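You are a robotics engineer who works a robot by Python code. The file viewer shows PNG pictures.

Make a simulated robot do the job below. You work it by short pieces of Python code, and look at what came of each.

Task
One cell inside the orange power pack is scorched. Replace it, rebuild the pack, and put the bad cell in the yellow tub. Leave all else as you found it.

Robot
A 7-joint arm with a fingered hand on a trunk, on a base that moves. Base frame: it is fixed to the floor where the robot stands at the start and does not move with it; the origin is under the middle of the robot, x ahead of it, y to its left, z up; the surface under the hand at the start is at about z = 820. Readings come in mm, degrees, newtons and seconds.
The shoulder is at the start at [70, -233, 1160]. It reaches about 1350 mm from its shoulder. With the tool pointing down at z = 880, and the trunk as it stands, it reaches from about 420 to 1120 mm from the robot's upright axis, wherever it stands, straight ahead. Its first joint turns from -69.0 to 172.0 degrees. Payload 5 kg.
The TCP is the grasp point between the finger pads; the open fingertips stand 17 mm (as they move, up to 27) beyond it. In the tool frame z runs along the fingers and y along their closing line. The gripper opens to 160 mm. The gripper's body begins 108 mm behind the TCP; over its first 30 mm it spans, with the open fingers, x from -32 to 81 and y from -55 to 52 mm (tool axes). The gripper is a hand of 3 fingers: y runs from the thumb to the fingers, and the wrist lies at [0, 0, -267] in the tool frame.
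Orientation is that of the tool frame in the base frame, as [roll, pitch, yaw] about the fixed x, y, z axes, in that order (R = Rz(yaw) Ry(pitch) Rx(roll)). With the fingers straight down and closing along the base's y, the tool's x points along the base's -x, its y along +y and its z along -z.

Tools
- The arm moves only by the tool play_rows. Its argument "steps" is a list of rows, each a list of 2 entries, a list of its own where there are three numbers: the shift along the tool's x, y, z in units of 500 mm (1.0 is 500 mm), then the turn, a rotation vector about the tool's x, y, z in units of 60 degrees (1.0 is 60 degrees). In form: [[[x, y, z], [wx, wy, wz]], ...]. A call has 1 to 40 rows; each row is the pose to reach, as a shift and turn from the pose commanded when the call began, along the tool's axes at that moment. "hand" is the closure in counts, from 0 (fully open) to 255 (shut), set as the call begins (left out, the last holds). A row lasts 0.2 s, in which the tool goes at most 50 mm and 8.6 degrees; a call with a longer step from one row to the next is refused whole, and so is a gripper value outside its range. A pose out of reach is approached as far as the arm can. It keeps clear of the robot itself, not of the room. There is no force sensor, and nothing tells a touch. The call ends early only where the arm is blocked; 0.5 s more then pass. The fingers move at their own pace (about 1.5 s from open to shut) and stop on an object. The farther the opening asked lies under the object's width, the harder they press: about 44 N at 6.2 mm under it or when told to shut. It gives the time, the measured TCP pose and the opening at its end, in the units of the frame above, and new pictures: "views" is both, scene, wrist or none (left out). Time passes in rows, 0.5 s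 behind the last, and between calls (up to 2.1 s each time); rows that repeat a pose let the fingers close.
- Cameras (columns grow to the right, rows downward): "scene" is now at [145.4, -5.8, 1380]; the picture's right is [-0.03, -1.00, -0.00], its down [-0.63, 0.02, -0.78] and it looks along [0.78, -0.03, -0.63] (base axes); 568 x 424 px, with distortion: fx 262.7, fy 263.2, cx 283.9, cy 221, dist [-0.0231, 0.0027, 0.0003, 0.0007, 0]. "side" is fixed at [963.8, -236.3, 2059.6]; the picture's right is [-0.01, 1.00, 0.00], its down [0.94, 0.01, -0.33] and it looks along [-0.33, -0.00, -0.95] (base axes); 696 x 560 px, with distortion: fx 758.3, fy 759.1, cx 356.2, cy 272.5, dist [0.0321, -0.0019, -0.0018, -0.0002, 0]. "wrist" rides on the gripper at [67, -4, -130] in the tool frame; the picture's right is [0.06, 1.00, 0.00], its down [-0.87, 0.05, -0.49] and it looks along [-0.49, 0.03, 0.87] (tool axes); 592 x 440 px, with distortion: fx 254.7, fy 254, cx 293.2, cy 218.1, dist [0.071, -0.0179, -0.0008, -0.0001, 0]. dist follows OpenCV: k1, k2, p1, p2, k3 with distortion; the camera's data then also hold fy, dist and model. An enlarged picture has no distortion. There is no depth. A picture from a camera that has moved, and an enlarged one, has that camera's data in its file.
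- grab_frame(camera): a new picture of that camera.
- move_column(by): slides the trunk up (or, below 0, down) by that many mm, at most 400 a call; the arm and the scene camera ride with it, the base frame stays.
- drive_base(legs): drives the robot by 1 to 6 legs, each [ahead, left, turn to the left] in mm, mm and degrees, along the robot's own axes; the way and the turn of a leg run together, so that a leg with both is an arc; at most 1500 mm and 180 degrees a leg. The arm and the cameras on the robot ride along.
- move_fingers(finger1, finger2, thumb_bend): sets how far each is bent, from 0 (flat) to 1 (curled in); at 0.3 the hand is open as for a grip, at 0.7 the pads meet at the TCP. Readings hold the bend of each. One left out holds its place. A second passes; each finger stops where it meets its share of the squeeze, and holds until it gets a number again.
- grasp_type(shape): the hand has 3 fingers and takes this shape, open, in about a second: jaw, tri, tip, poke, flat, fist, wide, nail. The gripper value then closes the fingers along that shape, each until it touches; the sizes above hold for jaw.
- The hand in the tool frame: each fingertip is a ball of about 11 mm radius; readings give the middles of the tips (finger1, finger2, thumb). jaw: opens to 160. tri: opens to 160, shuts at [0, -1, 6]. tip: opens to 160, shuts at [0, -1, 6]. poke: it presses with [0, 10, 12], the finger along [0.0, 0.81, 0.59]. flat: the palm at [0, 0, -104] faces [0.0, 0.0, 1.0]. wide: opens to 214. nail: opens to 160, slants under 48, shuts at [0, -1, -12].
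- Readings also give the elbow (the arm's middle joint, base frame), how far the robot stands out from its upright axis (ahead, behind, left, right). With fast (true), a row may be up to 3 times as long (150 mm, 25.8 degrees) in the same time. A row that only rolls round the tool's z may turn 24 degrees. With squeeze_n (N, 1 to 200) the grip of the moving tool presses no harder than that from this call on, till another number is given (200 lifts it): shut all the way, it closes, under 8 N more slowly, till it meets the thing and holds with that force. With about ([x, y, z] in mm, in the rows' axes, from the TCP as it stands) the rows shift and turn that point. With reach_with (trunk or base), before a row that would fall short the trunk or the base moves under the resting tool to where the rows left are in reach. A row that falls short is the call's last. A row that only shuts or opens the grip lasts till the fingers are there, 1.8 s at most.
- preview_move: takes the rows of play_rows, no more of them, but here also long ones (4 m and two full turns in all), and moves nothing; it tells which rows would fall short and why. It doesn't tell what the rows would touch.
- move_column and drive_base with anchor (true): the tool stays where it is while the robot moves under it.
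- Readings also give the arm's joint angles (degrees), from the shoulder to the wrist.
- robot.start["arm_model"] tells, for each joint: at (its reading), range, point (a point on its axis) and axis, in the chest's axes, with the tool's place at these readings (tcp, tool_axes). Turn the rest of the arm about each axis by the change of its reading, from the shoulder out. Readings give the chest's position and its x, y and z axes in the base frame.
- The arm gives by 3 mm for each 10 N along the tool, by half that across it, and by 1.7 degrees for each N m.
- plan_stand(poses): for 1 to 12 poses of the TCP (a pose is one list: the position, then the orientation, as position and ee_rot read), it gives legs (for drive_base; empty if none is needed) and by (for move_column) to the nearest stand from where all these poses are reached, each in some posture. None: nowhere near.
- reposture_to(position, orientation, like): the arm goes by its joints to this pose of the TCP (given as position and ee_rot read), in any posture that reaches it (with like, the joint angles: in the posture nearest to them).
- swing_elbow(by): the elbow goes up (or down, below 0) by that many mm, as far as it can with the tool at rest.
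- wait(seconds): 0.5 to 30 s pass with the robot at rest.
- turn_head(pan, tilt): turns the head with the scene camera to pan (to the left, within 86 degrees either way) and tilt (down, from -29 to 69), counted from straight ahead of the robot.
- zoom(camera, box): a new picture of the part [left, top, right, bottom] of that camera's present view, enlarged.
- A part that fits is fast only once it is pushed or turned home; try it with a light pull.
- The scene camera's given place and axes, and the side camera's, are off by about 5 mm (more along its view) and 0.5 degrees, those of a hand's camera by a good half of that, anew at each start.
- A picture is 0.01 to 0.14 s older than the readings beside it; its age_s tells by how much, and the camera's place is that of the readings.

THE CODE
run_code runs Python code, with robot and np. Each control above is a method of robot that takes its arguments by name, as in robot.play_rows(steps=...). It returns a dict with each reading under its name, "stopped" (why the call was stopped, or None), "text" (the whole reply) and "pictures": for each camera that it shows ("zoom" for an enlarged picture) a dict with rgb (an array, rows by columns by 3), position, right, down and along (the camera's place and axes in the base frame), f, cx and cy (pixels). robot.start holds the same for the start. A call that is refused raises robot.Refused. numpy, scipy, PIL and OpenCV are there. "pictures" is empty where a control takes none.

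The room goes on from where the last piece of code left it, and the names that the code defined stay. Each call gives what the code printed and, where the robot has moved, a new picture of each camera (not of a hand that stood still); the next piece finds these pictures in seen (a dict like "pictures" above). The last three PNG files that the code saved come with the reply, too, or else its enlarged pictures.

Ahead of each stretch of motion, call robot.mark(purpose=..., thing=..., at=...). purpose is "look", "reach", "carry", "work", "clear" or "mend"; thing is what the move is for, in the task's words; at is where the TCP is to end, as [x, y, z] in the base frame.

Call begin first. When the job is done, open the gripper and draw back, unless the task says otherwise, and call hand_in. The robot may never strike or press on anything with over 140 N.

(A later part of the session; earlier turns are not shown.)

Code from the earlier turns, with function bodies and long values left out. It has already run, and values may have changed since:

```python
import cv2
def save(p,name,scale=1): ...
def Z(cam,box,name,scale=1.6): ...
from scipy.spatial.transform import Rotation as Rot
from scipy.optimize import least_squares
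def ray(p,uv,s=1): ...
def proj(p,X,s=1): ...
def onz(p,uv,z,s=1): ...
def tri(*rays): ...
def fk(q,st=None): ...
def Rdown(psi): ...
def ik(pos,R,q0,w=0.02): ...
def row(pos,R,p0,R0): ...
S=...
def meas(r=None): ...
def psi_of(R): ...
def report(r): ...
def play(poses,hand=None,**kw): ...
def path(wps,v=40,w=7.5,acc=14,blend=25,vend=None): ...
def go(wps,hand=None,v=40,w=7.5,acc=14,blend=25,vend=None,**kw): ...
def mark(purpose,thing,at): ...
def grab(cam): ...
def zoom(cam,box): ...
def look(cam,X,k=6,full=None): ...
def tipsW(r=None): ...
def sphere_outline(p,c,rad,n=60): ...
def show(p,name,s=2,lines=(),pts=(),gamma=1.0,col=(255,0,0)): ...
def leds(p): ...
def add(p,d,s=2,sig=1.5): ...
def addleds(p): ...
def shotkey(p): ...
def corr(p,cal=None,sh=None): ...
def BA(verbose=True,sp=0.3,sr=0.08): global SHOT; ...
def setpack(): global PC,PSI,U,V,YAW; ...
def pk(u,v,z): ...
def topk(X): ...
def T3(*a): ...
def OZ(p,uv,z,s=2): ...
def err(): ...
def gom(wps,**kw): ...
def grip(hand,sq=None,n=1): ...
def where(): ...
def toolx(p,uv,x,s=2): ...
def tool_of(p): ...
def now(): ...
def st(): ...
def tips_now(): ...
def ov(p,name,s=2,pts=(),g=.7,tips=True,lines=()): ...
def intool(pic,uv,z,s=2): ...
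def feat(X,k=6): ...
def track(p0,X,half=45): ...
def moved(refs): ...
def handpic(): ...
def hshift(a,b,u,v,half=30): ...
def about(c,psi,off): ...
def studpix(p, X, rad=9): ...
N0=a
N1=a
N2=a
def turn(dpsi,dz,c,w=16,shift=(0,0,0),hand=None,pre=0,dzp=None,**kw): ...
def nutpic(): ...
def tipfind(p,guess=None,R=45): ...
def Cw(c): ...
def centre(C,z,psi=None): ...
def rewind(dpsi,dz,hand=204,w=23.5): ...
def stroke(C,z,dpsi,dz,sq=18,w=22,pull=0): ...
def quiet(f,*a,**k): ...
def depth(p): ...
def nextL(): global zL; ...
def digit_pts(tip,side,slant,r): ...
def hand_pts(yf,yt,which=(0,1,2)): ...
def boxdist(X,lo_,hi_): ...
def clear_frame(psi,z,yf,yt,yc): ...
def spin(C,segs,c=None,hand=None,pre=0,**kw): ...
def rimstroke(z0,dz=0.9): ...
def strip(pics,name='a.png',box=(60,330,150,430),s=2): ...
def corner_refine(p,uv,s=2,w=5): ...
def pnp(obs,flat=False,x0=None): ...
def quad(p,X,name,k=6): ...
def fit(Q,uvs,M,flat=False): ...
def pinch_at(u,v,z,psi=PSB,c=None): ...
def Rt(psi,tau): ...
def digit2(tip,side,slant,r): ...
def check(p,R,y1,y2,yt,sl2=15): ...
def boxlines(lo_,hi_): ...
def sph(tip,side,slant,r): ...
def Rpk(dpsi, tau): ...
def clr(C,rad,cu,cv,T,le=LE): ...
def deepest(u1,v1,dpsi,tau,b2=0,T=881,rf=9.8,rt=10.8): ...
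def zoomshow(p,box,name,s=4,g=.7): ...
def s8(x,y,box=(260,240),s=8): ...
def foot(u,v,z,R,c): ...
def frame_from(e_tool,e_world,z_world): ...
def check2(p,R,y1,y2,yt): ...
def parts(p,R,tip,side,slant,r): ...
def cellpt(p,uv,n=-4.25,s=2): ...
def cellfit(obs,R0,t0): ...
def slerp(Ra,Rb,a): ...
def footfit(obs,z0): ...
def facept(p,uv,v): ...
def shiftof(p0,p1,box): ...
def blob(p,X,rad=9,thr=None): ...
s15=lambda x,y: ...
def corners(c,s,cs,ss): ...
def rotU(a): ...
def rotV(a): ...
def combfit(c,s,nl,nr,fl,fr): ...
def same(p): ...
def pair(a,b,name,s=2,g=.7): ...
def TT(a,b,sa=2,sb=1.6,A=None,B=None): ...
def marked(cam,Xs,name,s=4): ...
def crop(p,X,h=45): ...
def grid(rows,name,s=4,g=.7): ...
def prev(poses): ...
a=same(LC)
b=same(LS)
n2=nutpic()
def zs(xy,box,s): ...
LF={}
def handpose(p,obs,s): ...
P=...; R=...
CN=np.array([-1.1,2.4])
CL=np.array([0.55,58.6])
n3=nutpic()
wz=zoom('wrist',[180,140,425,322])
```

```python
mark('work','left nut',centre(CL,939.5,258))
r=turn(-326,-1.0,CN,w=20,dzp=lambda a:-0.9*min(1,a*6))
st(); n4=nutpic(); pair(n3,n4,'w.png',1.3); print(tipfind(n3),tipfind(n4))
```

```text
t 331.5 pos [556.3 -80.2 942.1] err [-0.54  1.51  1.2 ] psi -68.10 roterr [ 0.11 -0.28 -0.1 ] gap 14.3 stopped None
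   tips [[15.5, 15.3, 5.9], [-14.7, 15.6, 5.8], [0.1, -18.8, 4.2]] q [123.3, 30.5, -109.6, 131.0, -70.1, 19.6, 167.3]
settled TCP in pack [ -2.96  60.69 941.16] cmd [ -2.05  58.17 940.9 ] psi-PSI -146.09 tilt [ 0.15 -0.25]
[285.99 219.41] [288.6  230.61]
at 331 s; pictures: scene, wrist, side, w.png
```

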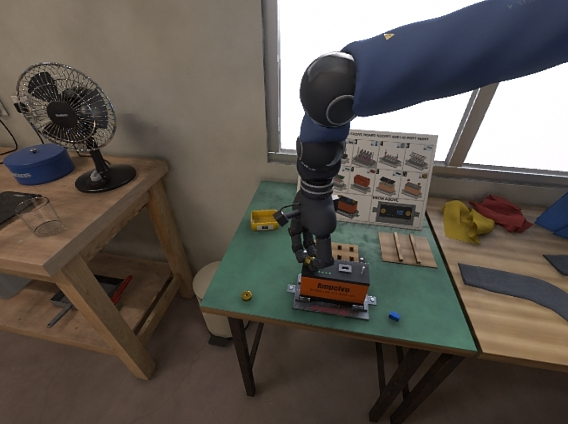

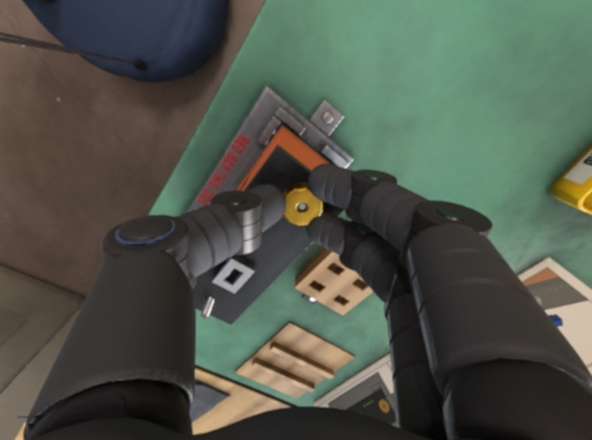

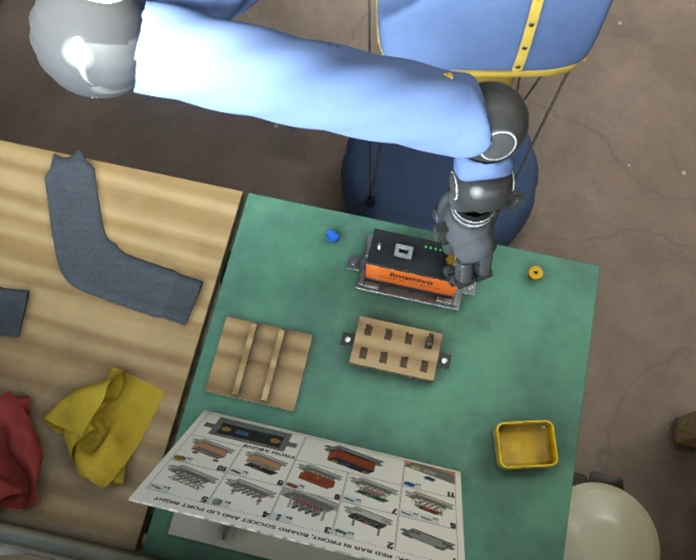

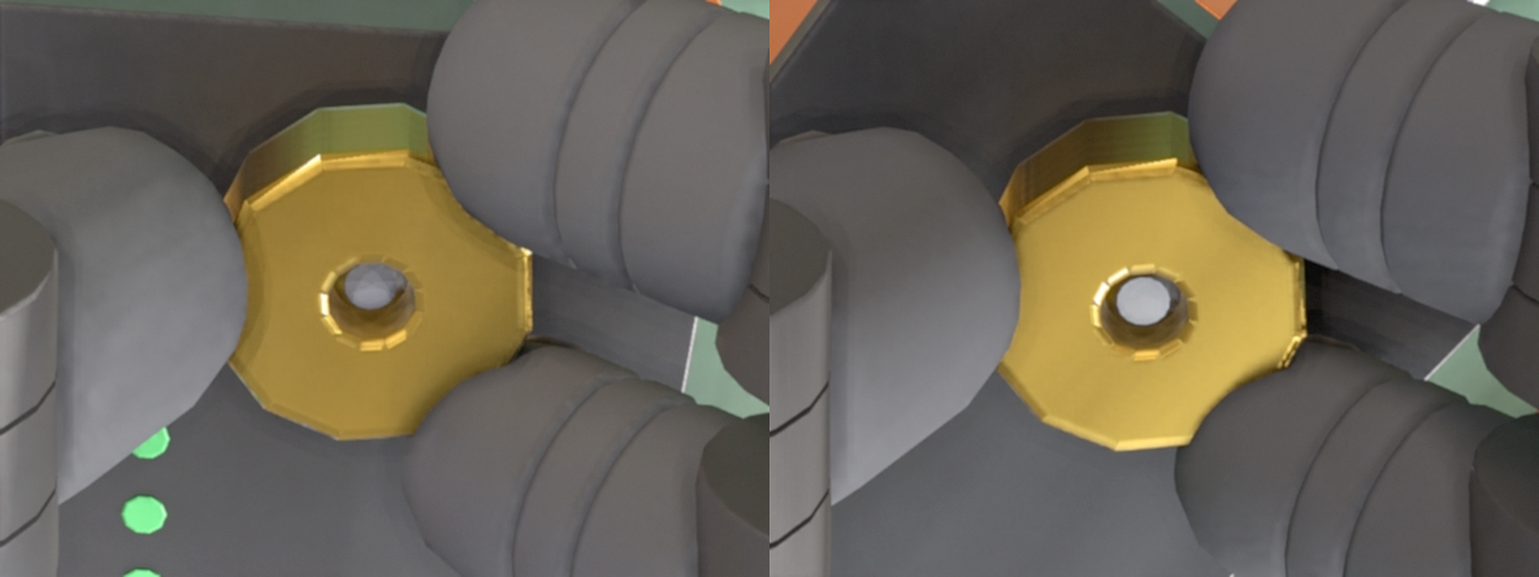

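```python
CN=np.array([-0.9,2.5])
pics=[]
for z0 in (941.6,940.9,940.4):
    quiet(spin,CL,[(258,z0,23.5)],CN,204,1)
    r=quiet(stroke,CL,z0,-326,-0.9 if z0>940.5 else -0.7,16,22)
    n=nutpic(); pics.append(n); print(r['t'],r['position'][2]-S['p'][2],r['fingertips'],r['stopped'],tipfind(n))
grid([[p['rgb'][130:340,170:420] for p in [n4]+pics[:1]],[p['rgb'][130:340,170:420] for p in pics[1:]]],'w.png',2.5)
```

```text
342.4 -0.3000000000000682 [[15.1, 16.1, 6.2], [-16.0, 16.9, 6.8], [0.0, -18.1, 4.8]] None [295.12 230.95]
353.5 -0.8999999999999773 [[14.4, 17.8, 4.5], [-15.3, 14.9, 6.4], [0.1, -18.6, 4.6]] None [290.19 222.82]
364.0 1.2000000000000455 [[15.0, 16.1, 5.9], [-15.0, 16.8, 6.1], [0.1, -17.1, 4.8]] None [299.48 235.42]
at 364 s; pictures: scene, wrist, side, w.png
```

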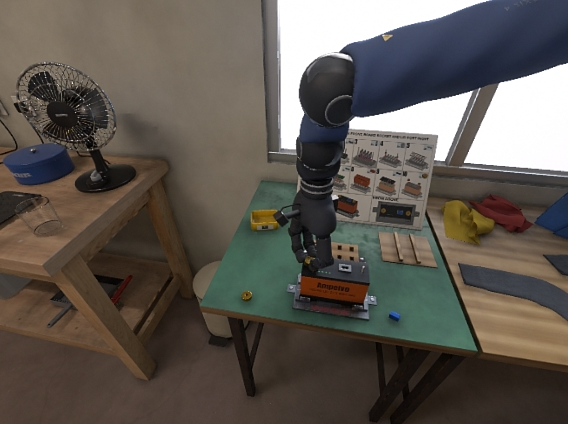

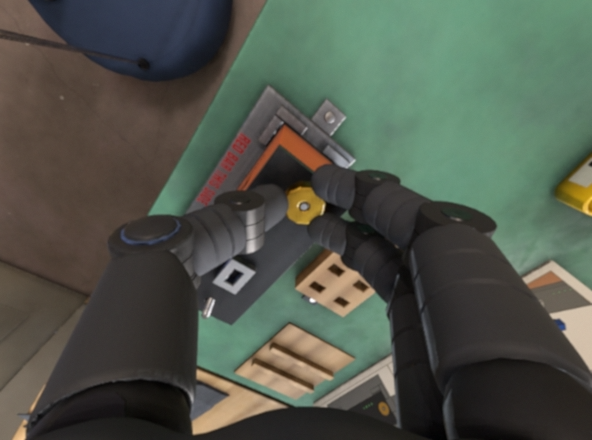

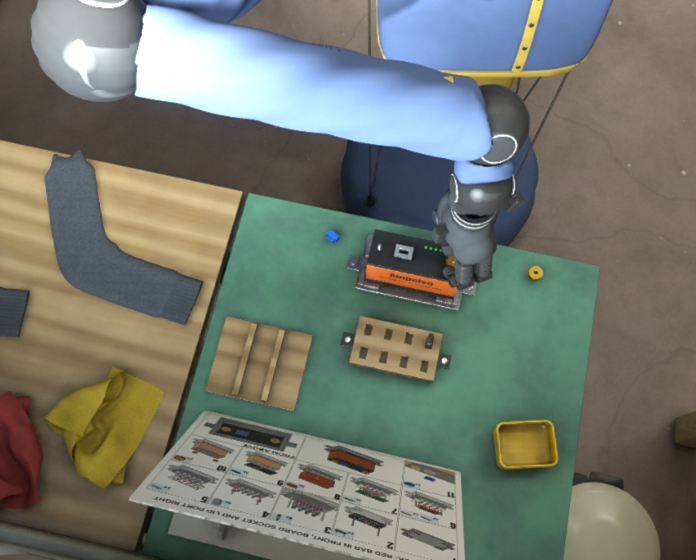

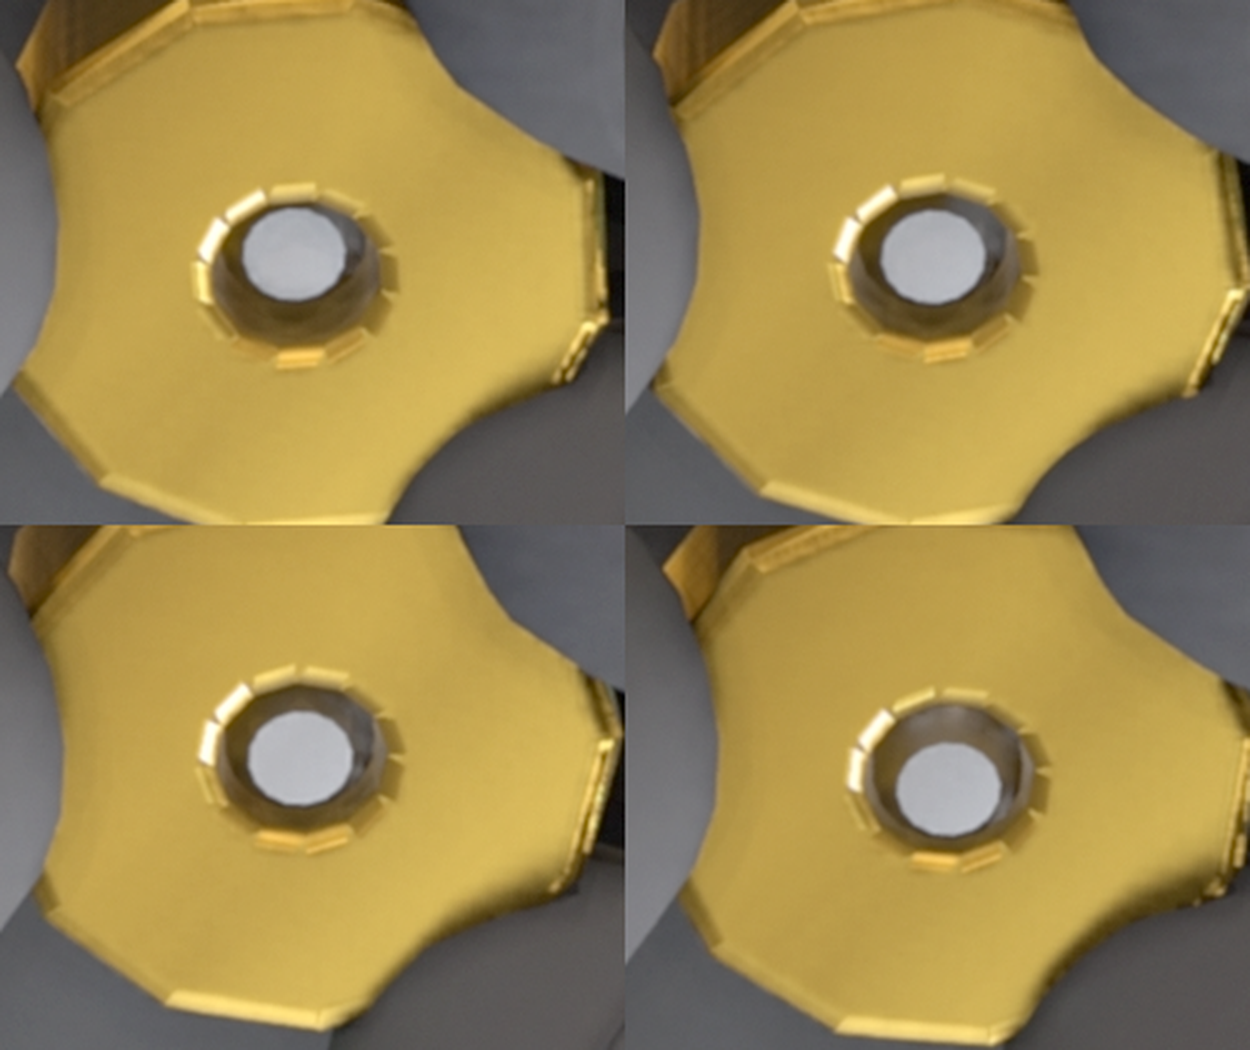

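```python
def rect(p,c,z=5.5,h=15,n=300):
    tp,tR=tool_of(p); g=np.linspace(-h,h,n); yy,xx=np.meshgrid(g,-g)
    X=(tp+np.stack([xx+c[0],yy+c[1],np.full_like(xx,z)],-1).reshape(-1,3)@tR.T)
    uv=proj(corr(p),X).reshape(n,n,2).astype(np.float32)
    return cv2.remap(p['rgb'],uv[...,0],uv[...,1],cv2.INTER_CUBIC)
def facet(p,z=5.5):
    t=tipfind(p); c=intool(p,t,z-0.8,1)[:2]; im=rect(p,c,z); g=cv2.GaussianBlur(im.astype(np.float32).mean(2),(0,0),1.5)
    gx,gy=cv2.Sobel(g,cv2.CV_32F,1,0),cv2.Sobel(g,cv2.CV_32F,0,1); yy,xx=np.mgrid[:300,:300]-149.5; r=np.hypot(xx,yy)/10; th=np.degrees(np.arctan2(yy,xx))
    m=(r>10.8)&(r<13.6)&(((th>75)&(th<135))|((th>-125)&(th<-80)))
    s=(np.hypot(gx,gy)**2*np.exp(12j*np.arctan2(gy,gx)))[m].sum(); return np.degrees(np.angle(s))/12,abs(s)/(np.hypot(gx,gy)**2)[m].sum(),im
quiet(spin,CL,[(100,939.9,23.5)],CN,204,1)
quiet(play,[(S['p'],S['R'])]*2,255,squeeze_n=22)
m0=nutpic()
r=turn(-135,-0.3,CN,w=14); m1=nutpic()
f=[facet(p) for p in (m0,m1)]; print([x[:2] for x in f])
grid([[x[2] for x in f]],'a.png',2); grid([[p['rgb'][130:340,170:420] for p in (m0,m1)]],'w.png',2.5)
```

```text
t 371.8 pos [556.5 -81.8 939.9] err [-0.81  1.57  0.3 ] psi -34.90 roterr [-0.11 -0.16  0.1 ] gap 13.1 stopped None
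   tips [[14.7, 14.3, 6.1], [-15.6, 16.8, 5.8], [0.5, -18.4, 5.4]] q [123.7, 30.5, -110.6, 131.0, -69.4, 19.7, 133.8]
[(np.float32(-8.496475), np.float32(0.67456686)), (np.float32(-9.776974), np.float32(0.70634395))]
at 372 s; pictures: scene, wrist, side, a.png, w.png
```

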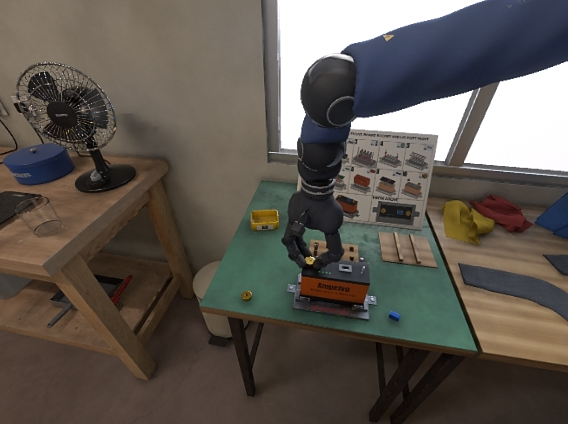

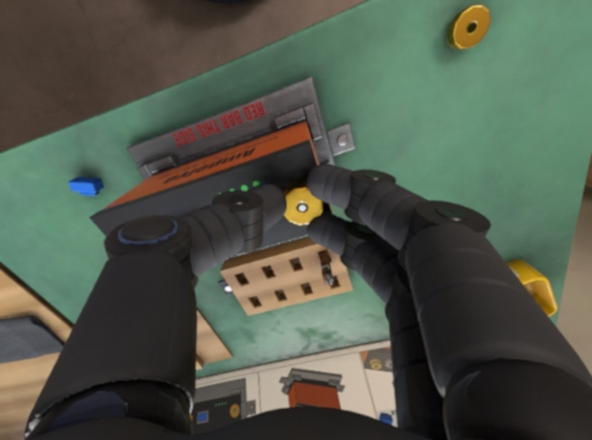

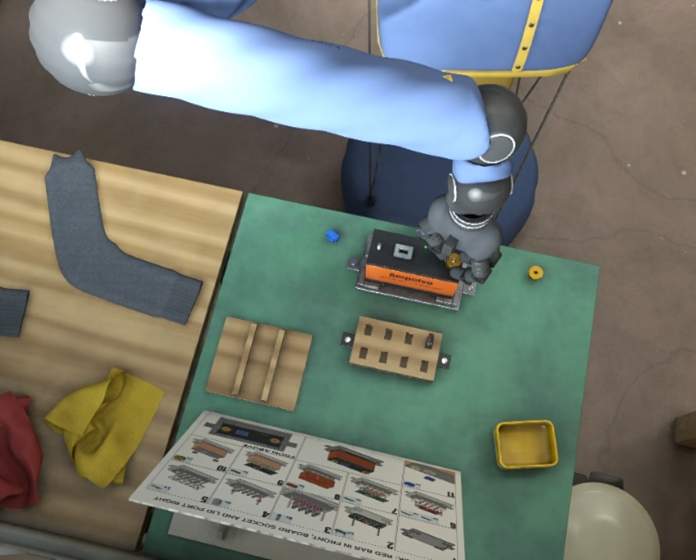

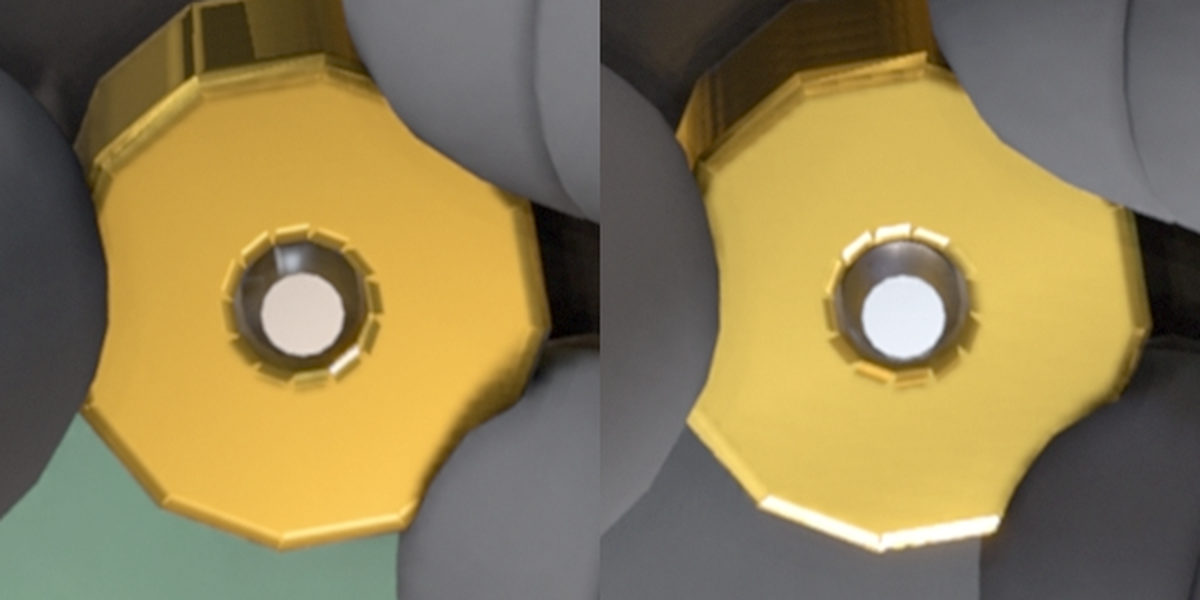

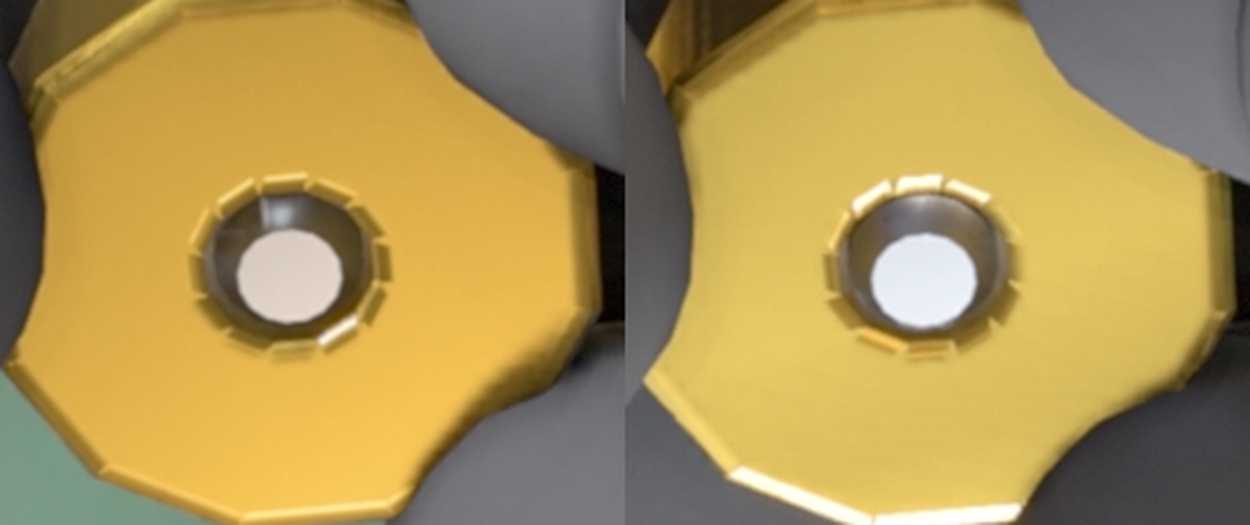

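```python
r=turn(-22,-0.05,CN,w=11); m2=nutpic()
f=[facet(p) for p in (m1,m2)]; print([x[:2] for x in f])
grid([[x[2] for x in f]],'a.png',2)
```

```text
t 373.1 pos [556.1 -81.4 940.4] err [-0.8   1.04  0.85] psi -57.10 roterr [-0.03 -0.5  -0.1 ] gap 13.0 stopped None
   tips [[14.7, 14.3, 6.1], [-15.6, 16.8, 5.8], [0.5, -18.4, 5.4]] q [123.0, 30.7, -109.6, 131.2, -70.1, 19.2, 156.1]
[(np.float32(-9.776974), np.float32(0.70634395)), (np.float32(-11.044097), np.float32(0.6545353))]
at 373 s; pictures: scene, wrist, side, a.png
```

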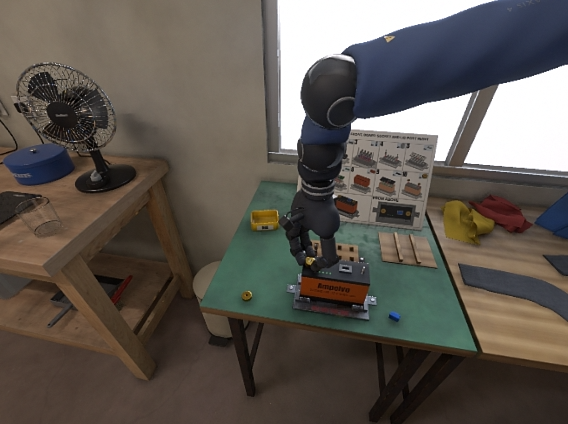

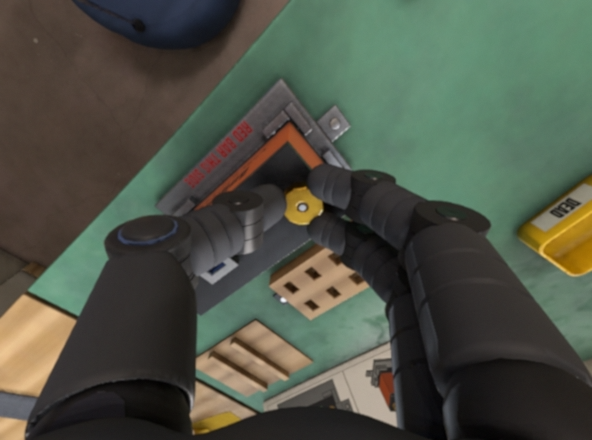

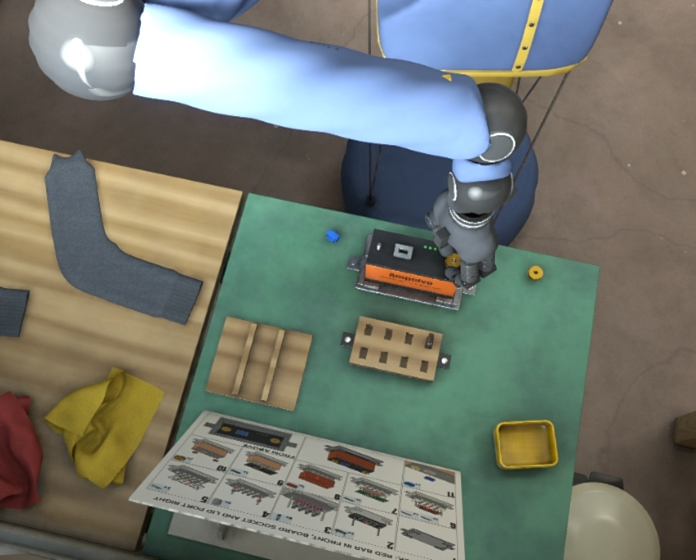

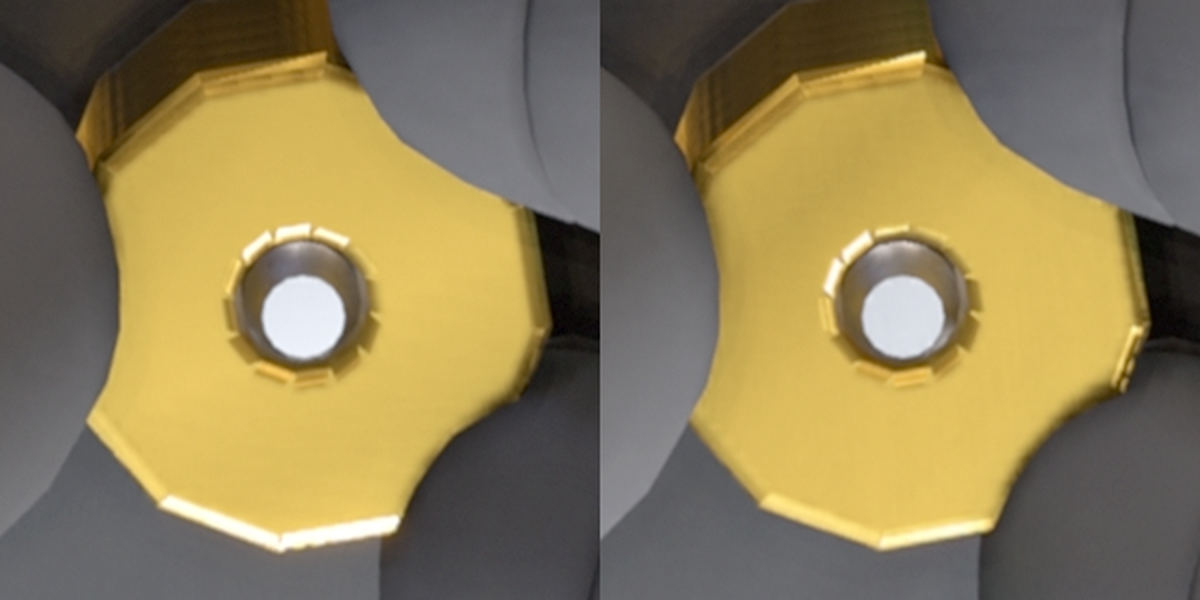

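```python
quiet(spin,CL,[(100,939.6,23.5)],CN,204,1)
quiet(play,[(S['p'],S['R'])]*2,255,squeeze_n=22)
m3=nutpic()
r=turn(-75,-0.15,CN,w=14); m4=nutpic()
f=[facet(p) for p in (m3,m4)]; print([x[:2] for x in f])
grid([[x[2] for x in f]],'a.png',2); grid([[p['rgb'][130:340,170:420] for p in (m3,m4)]],'w.png',2.5)
```

```text
t 380.0 pos [559.  -83.  940.6] err [-0.72  1.48  1.15] psi 25.30 roterr [-0.01 -0.22  0.3 ] gap 12.5 stopped None
   tips [[14.9, 15.0, 5.9], [-15.1, 17.9, 7.4], [-0.2, -17.9, 4.8]] q [125.1, 30.1, -112.5, 130.7, -67.6, 19.9, 73.2]
[(np.float32(-2.0819597), np.float32(0.69345987)), (np.float32(-10.612201), np.float32(0.58732635))]
at 380 s; pictures: scene, wrist, side, a.png, w.png
```

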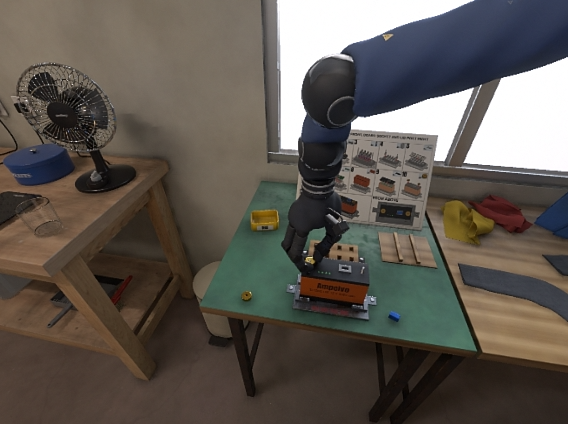

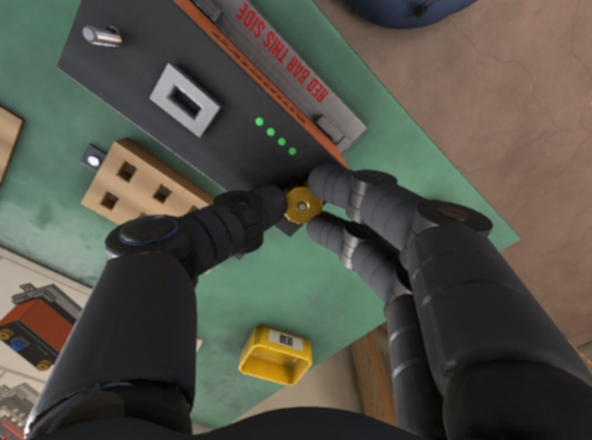

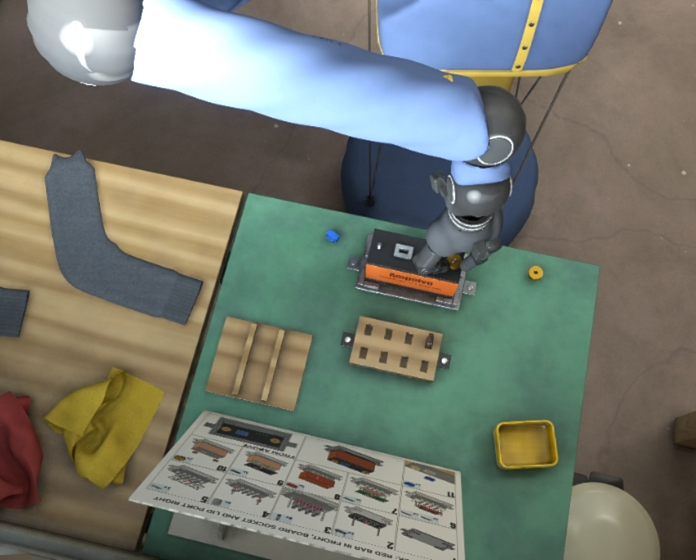

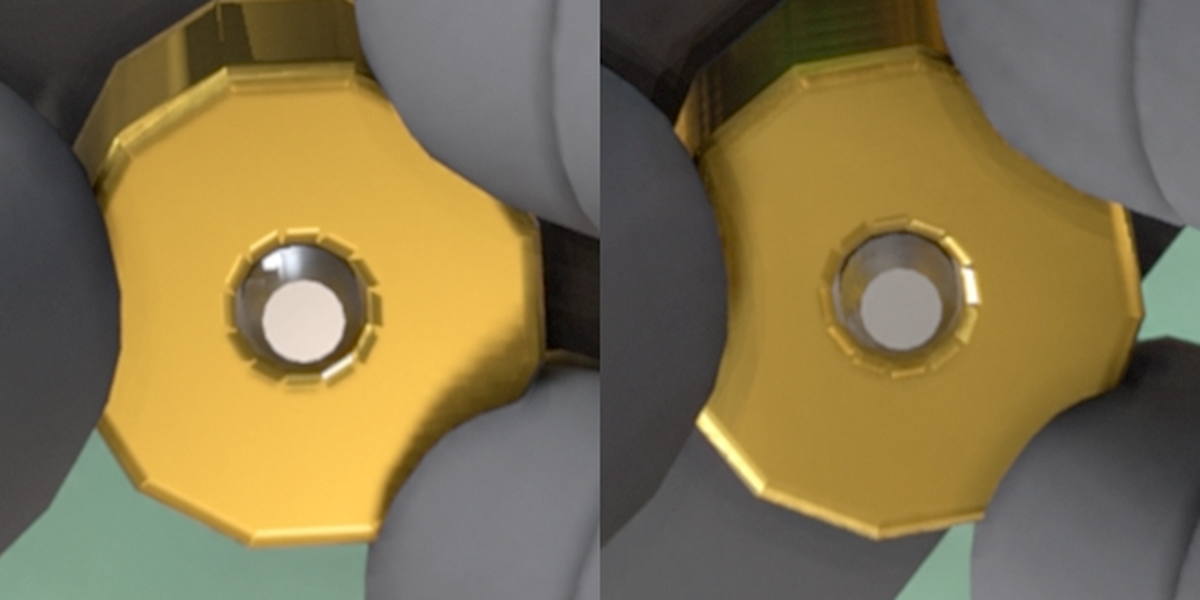

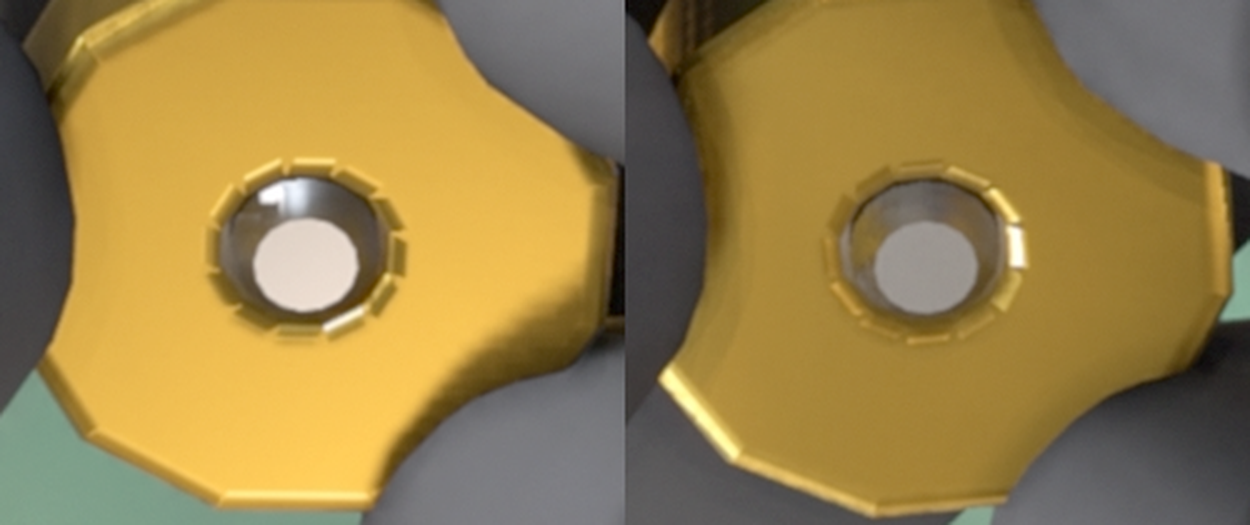

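```python
r=turn(-15,0,CN,w=8); m5=nutpic()
f=[facet(p) for p in (m4,m5)]; print([x[:2] for x in f],[(x[0]-psi_of(tool_of(p)[1]))%30 for x,p in zip(f,(m4,m5))])
grid([[x[2] for x in f]],'a.png',2)
```

```text
t 381.3 pos [559.7 -82.9 941.5] err [0.67 1.55 2.05] psi 10.00 roterr [-0.08 -0.12 -0.  ] gap 12.6 stopped None
   tips [[14.9, 15.0, 5.9], [-15.1, 17.9, 7.4], [-0.2, -17.9, 4.8]] q [124.8, 30.1, -112.0, 130.7, -68.2, 19.9, 88.5]
[(np.float32(-10.612201), np.float32(0.58732635)), (np.float32(-12.659634), np.float32(0.6623748))] [np.float32(24.067638), np.float32(7.2177544)]
at 381 s; pictures: scene, wrist, side, a.png
```

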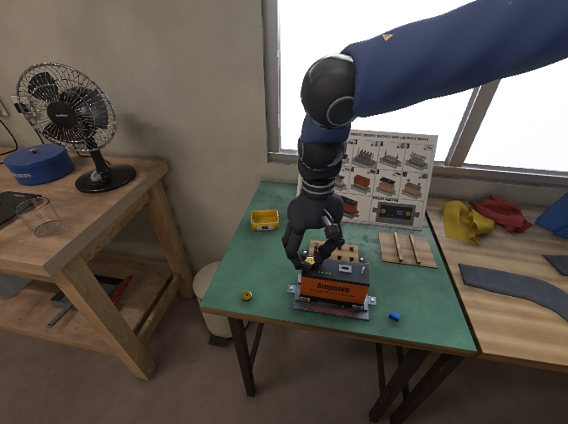

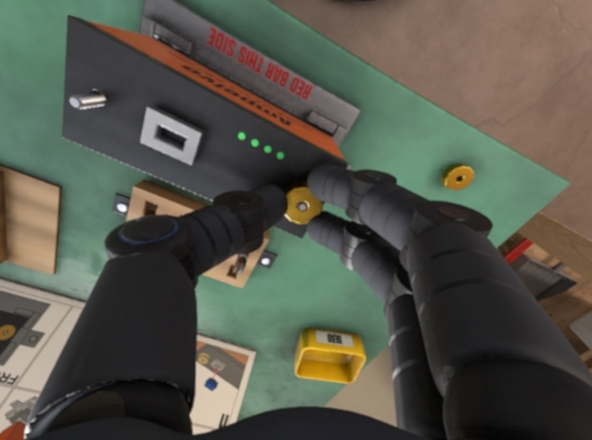

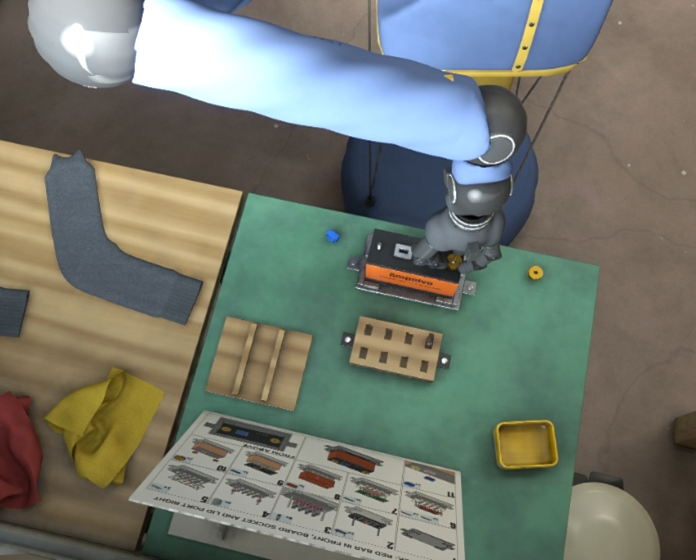

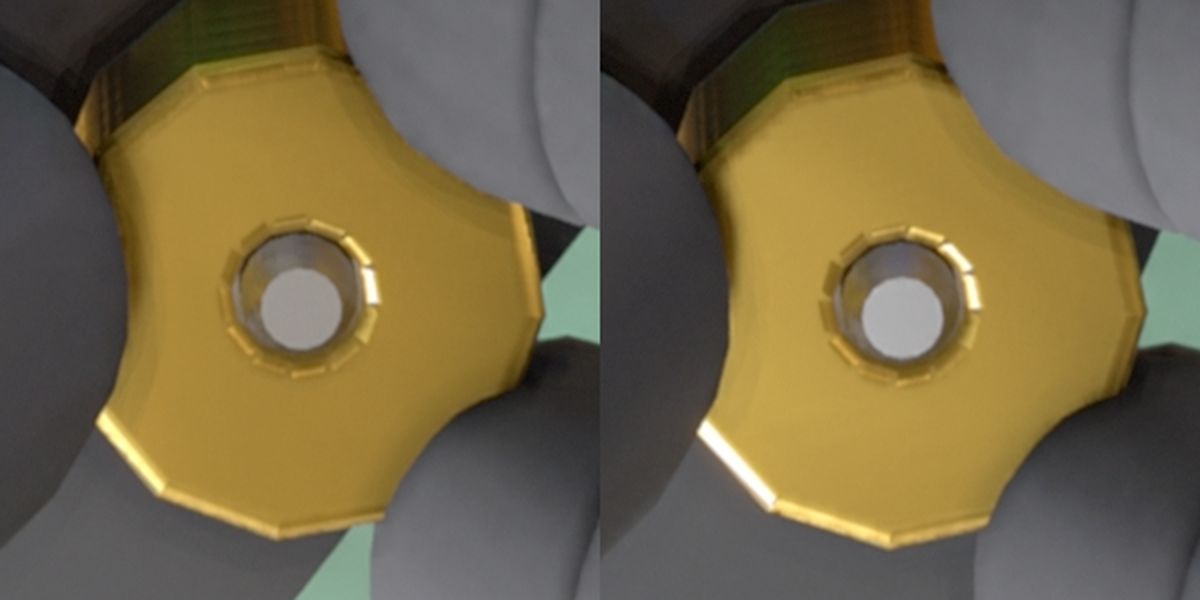

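```python
from scipy.ndimage import map_coordinates
def nutmeas(p,z=5.5,dbg=False):
    t=tipfind(p); c=intool(p,t,z,1)[:2]; n=600; im=rect(p,c,z,15,n).astype(np.float32); sc=(n-1)/30; c0=(n-1)/2
    def radial(ch,cx,cy,th,r0,r1):
        rr=np.arange(r0,r1,0.02); v=map_coordinates(ch,[cy+rr*sc*np.sin(th),cx+rr*sc*np.cos(th)],order=1); g=-np.gradient(v); k=np.argmax(g); 
        w=np.clip(g-0.5*g[k],0,None)*(np.abs(rr-rr[k])<0.3); return (rr*w).sum()/w.sum()
    blue=cv2.GaussianBlur(im[...,2],(0,0),1.5); cx,cy=c0,c0
    for it in range(3):
        ths=np.radians(np.arange(0,360,10)); rs=np.array([radial(blue,cx,cy,t_,1.5,2.6) for t_ in ths])
        A=np.c_[np.ones_like(ths),np.cos(ths),np.sin(ths)]; s=least_squares(lambda x:A@x-rs,[2,0,0],loss='soft_l1',f_scale=0.03).x; cx+=s[1]*sc; cy+=s[2]*sc
    gold=cv2.GaussianBlur(im[...,0]-0.7*im[...,2],(0,0),1.5)
    ths=np.radians(np.arange(78,135,1.5)); rs=np.array([radial(gold,cx,cy,t_,10.5,13.2) for t_ in ths]); P=np.c_[rs*np.cos(ths),rs*np.sin(ths)]
    def f(x):
        Q=P-[0,x[0]]; a=np.degrees(np.arctan2(Q[:,1],Q[:,0])); d=(a-x[1]+15)%30-15; return np.linalg.norm(Q,axis=1)*np.cos(np.radians(d))-12.2
    best=min((least_squares(f,[-0.5,a0],loss='soft_l1',f_scale=0.03) for a0 in (-10,0,10)),key=lambda s:s.cost)
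    return round(-best.x[0]/0.495,3),round((best.x[1]+15)%30-15,1),round((best.x[1]-psi_of(tool_of(p)[1]))%30,1),round(float(np.median(np.abs(best.fun))),3),round(s[0],2)
for nm,p in [('n4',n4),('p0',pics[0]),('p1',pics[1]),('p2',pics[2]),('m0',m0),('m1',m1),('m2',m2),('m3',m3),('m4',m4),('m5',m5),('N0',N0),('N1',N1),('N2',N2)]:
    try: print(nm,nutmeas(p),'psi %.0f'%psi_of(tool_of(p)[1]))
    except Exception as e: print(nm,e)
def ispic(v): return isinstance(v,dict) and 'rgb' in v
L=[]
for k,v in list(globals().items()):
    vs=[v] if ispic(v) else (list(v) if isinstance(v,(list,tuple)) else [])
    for i,q in enumerate(vs):
        if ispic(q) and q.get('cam')=='wrist' and q['f']>900:
            tp=topk(tool_of(q)[0])
            if abs(abs(tp[1])-60)<8 and abs(tp[0])<8 and tp[2]>935: L.append((k,i,tp.round(1),round(psi_of(tool_of(q)[1])),round(q['f'])))
for l in L: print(l)
```

```text
n4 (np.float64(-1.354), np.float64(-12.3), np.float64(25.8), 0.058, np.float64(2.02)) psi -68
p0 (np.float64(-0.65), np.float64(13.7), np.float64(21.8), 0.035, np.float64(2.04)) psi -68
p1 (np.float64(0.44), np.float64(6.0), np.float64(14.4), 0.032, np.float64(2.04)) psi -68
p2 (np.float64(1.426), np.float64(1.3), np.float64(9.2), 0.03, np.float64(2.04)) psi -68
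m0 (np.float64(1.561), np.float64(-10.7), np.float64(9.3), 0.013, np.float64(2.05)) psi 100
m1 (np.float64(3.126), np.float64(-9.7), np.float64(25.1), 0.094, np.float64(2.06)) psi -35
m2 (np.float64(1.78), np.float64(-11.0), np.float64(16.1), 0.01, np.float64(2.05)) psi -57
m3 (np.float64(2.094), np.float64(-3.5), np.float64(16.6), 0.01, np.float64(2.04)) psi 100
m4 (np.float64(2.087), np.float64(-10.1), np.float64(24.6), 0.017, np.float64(2.03)) psi 25
m5 (np.float64(2.147), np.float64(-12.5), np.float64(7.4), 0.034, np.float64(2.03)) psi 10
N0 (np.float64(1.967), np.float64(-3.8), np.float64(26.1), 0.01, np.float64(2.05)) psi -60
N1 (np.float64(1.684), np.float64(-1.8), np.float64(28.0), 0.018, np.float64(2.03)) psi 30
N2 (np.float64(1.011), np.float64(-2.2), np.float64(17.4), 0.012, np.float64(2.03)) psi -110
('p', 0, array([ -2.4,  63.5, 941.4]), -110, 1025)
('n', 0, array([ -3.5,  60.6, 940.2]), -68, 1533)
('W7b', 0, array([ -2.8,  59.8, 958.8]), -60, 1031)
('N0', 0, array([ -2.5,  60.5, 941. ]), -60, 1025)
('N1', 0, array([  1.1,  57.3, 940.3]), 30, 1025)
('N2', 0, array([ -2.4,  63.5, 941.4]), -110, 1025)
('pics', 0, array([ -4.3,  59.8, 940.3]), -68, 1533)
('pics', 1, array([ -3.2,  59.2, 939.3]), -68, 1533)
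('pics', 2, array([ -3.5,  60.6, 940.2]), -68, 1533)
('n2', 0, array([ -2.8,  62. , 960.1]), -102, 1533)
('n3', 0, array([ -3.2,  61.6, 943.9]), -102, 1533)
('n4', 0, array([ -3. ,  60.7, 941.2]), -68, 1533)
('m0', 0, array([  3.2,  60.1, 939.6]), 100, 1533)
('m1', 0, array([ -2.9,  58.4, 938.5]), -35, 1533)
('m2', 0, array([ -3.2,  60.2, 939.1]), -57, 1533)
('m3', 0, array([  3.5,  60.9, 940.1]), 100, 1533)
('m4', 0, array([  0.6,  57.5, 939. ]), 25, 1533)
('m5', 0, array([  0.4,  56.4, 939.4]), 10, 1533)
at 381 s; pictures: none, as the robot has not moved
```

```python
ms=[m5]; Wp=nutmeas(m5)[2]
for i in range(3):
    r=quiet(turn,-24,0,CN,w=12); m=nutpic(); ms.append(m); v=nutmeas(m); d=(v[2]-Wp+3)%30-3; Wp=v[2]; print(v,'followed %.1f of 24'%d, r['ee_rot'],r['fingertips'])
    if d<10: break
grid([[facet(p)[2] for p in ms]],'a.png',1.3)
```

```text
(np.float64(3.34), np.float64(-13.8), np.float64(0.5), 0.393, np.float64(2.02)) followed 23.1 of 24 [-179.8, 0.0, 165.7] [[15.7, 12.8, 5.3], [-14.5, 15.5, 5.9], [-0.5, -16.9, 3.6]]
Traceback (most recent call last):
  File "code175", line 3, in <module>
    r=quiet(turn,-24,0,CN,w=12); m=nutpic(); ms.append(m); v=nutmeas(m); d=(v[2]-Wp+3)%30-3; Wp=v[2]; print(v,'followed %.1f of 24'%d, r['ee_rot'],r['fingertips'])
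                                                             ~~~~~~~^^^
  File "code174", line 3, in nutmeas
    t=tipfind(p); c=intool(p,t,z,1)[:2]; n=600; im=rect(p,c,z,15,n).astype(np.float32); sc=(n-1)/30; c0=(n-1)/2
                    ~~~~~~^^^^^^^^^
  File "code28", line 9, in intool
    o,d=ray(corr(pic),uv,s); tp,tR=tool_of(pic); o=tR.T@(o-tp);d=tR.T@d; return o+d*(z-o[2])/d[2]
        ~~~^^^^^^^^^^^^^^^^
  File "code5", line 6, in ray
    u=(uv[0]+0.5)/s-0.5; v=(uv[1]+0.5)/s-0.5
       ~~^^^
TypeError: 'NoneType' object is not subscriptable
at 384 s; pictures: scene, wrist, side, 982_zoom.png, 984_zoom.png
```

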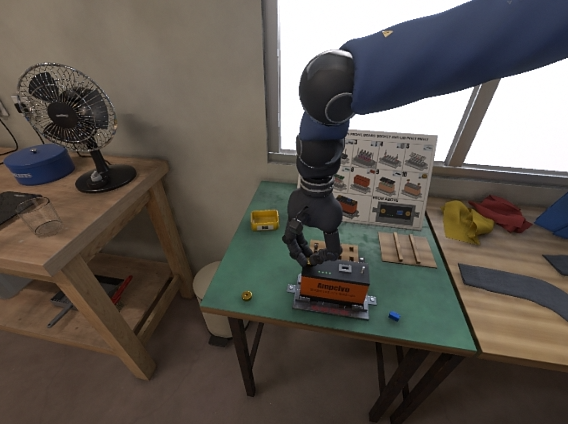

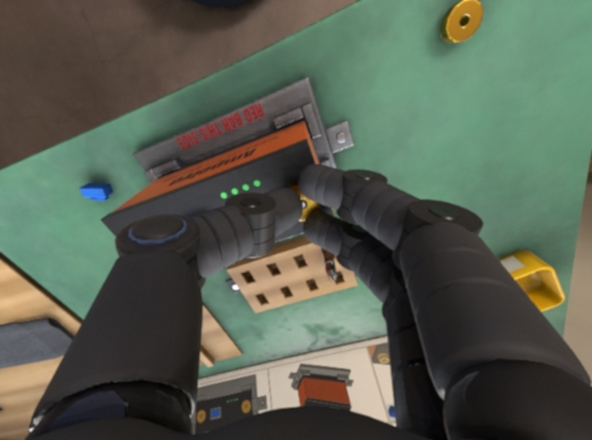

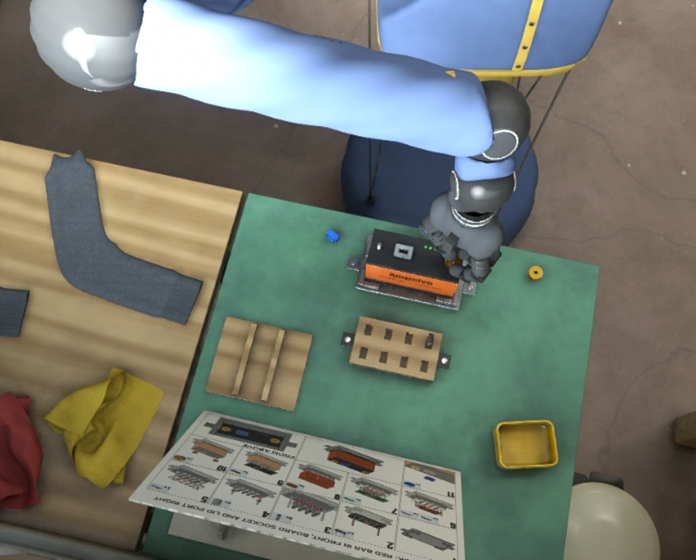

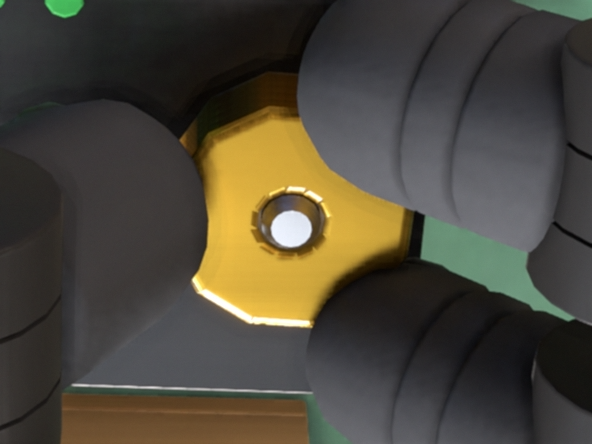

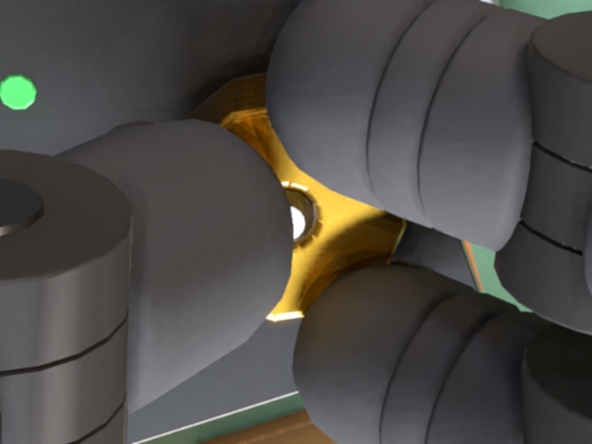

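```python
print(S['last']['text']); st(); print(S['psi'])
grid([[rect(p,intool(ms[1],tipfind(ms[1]),6.5,1)[:2],6.5) for p in ms[1:]]],'a.png',2)
cs=look('scene',pk(0,20,900),4.5); show(cs,'s.png',2,gamma=.7)
```

```text
t: 384.4
position: [555.9, -81.5, 945.3]
ee_rot: [-179.7, 0.2, 142.2]
finger_gap: 10.1
shape: tip
bend: [0.71, 0.68, 0.68]
fingertips: [[14.7, 9.2, 4.3], [-15.0, 15.1, 6.5], [-0.2, -8.9, 0.8]]
joint angles: [124.0, 30.2, -110.3, 130.7, -69.7, 20.5, 136.6]
elbow: [494.2, -486.7, 1431.9]
joints allow a turn about the tool's z of: [30.0, -310.0]
trunk travel left (down, up): [-550.0, 390.0]
robot x, y, heading: [0.2, -0.8, -0.0]
stands out: [619.0, 280.0, 280.0, 579.0]
chest position: [4.1, -2.9, 1159.8]
chest axes: [[1.0, 0.0, -0.003], [0.0001, 1.0, 0.0031], [0.003, -0.0031, 1.0]]
head pan, tilt: [-1.9, 38.6]
settled TCP in pack [ -3.52  60.   944.12] cmd [ -1.35  56.75 939.45] psi-PSI -115.71 tilt [-0.34  0.11]
-38
at 384 s; pictures: a.png, s.png
```

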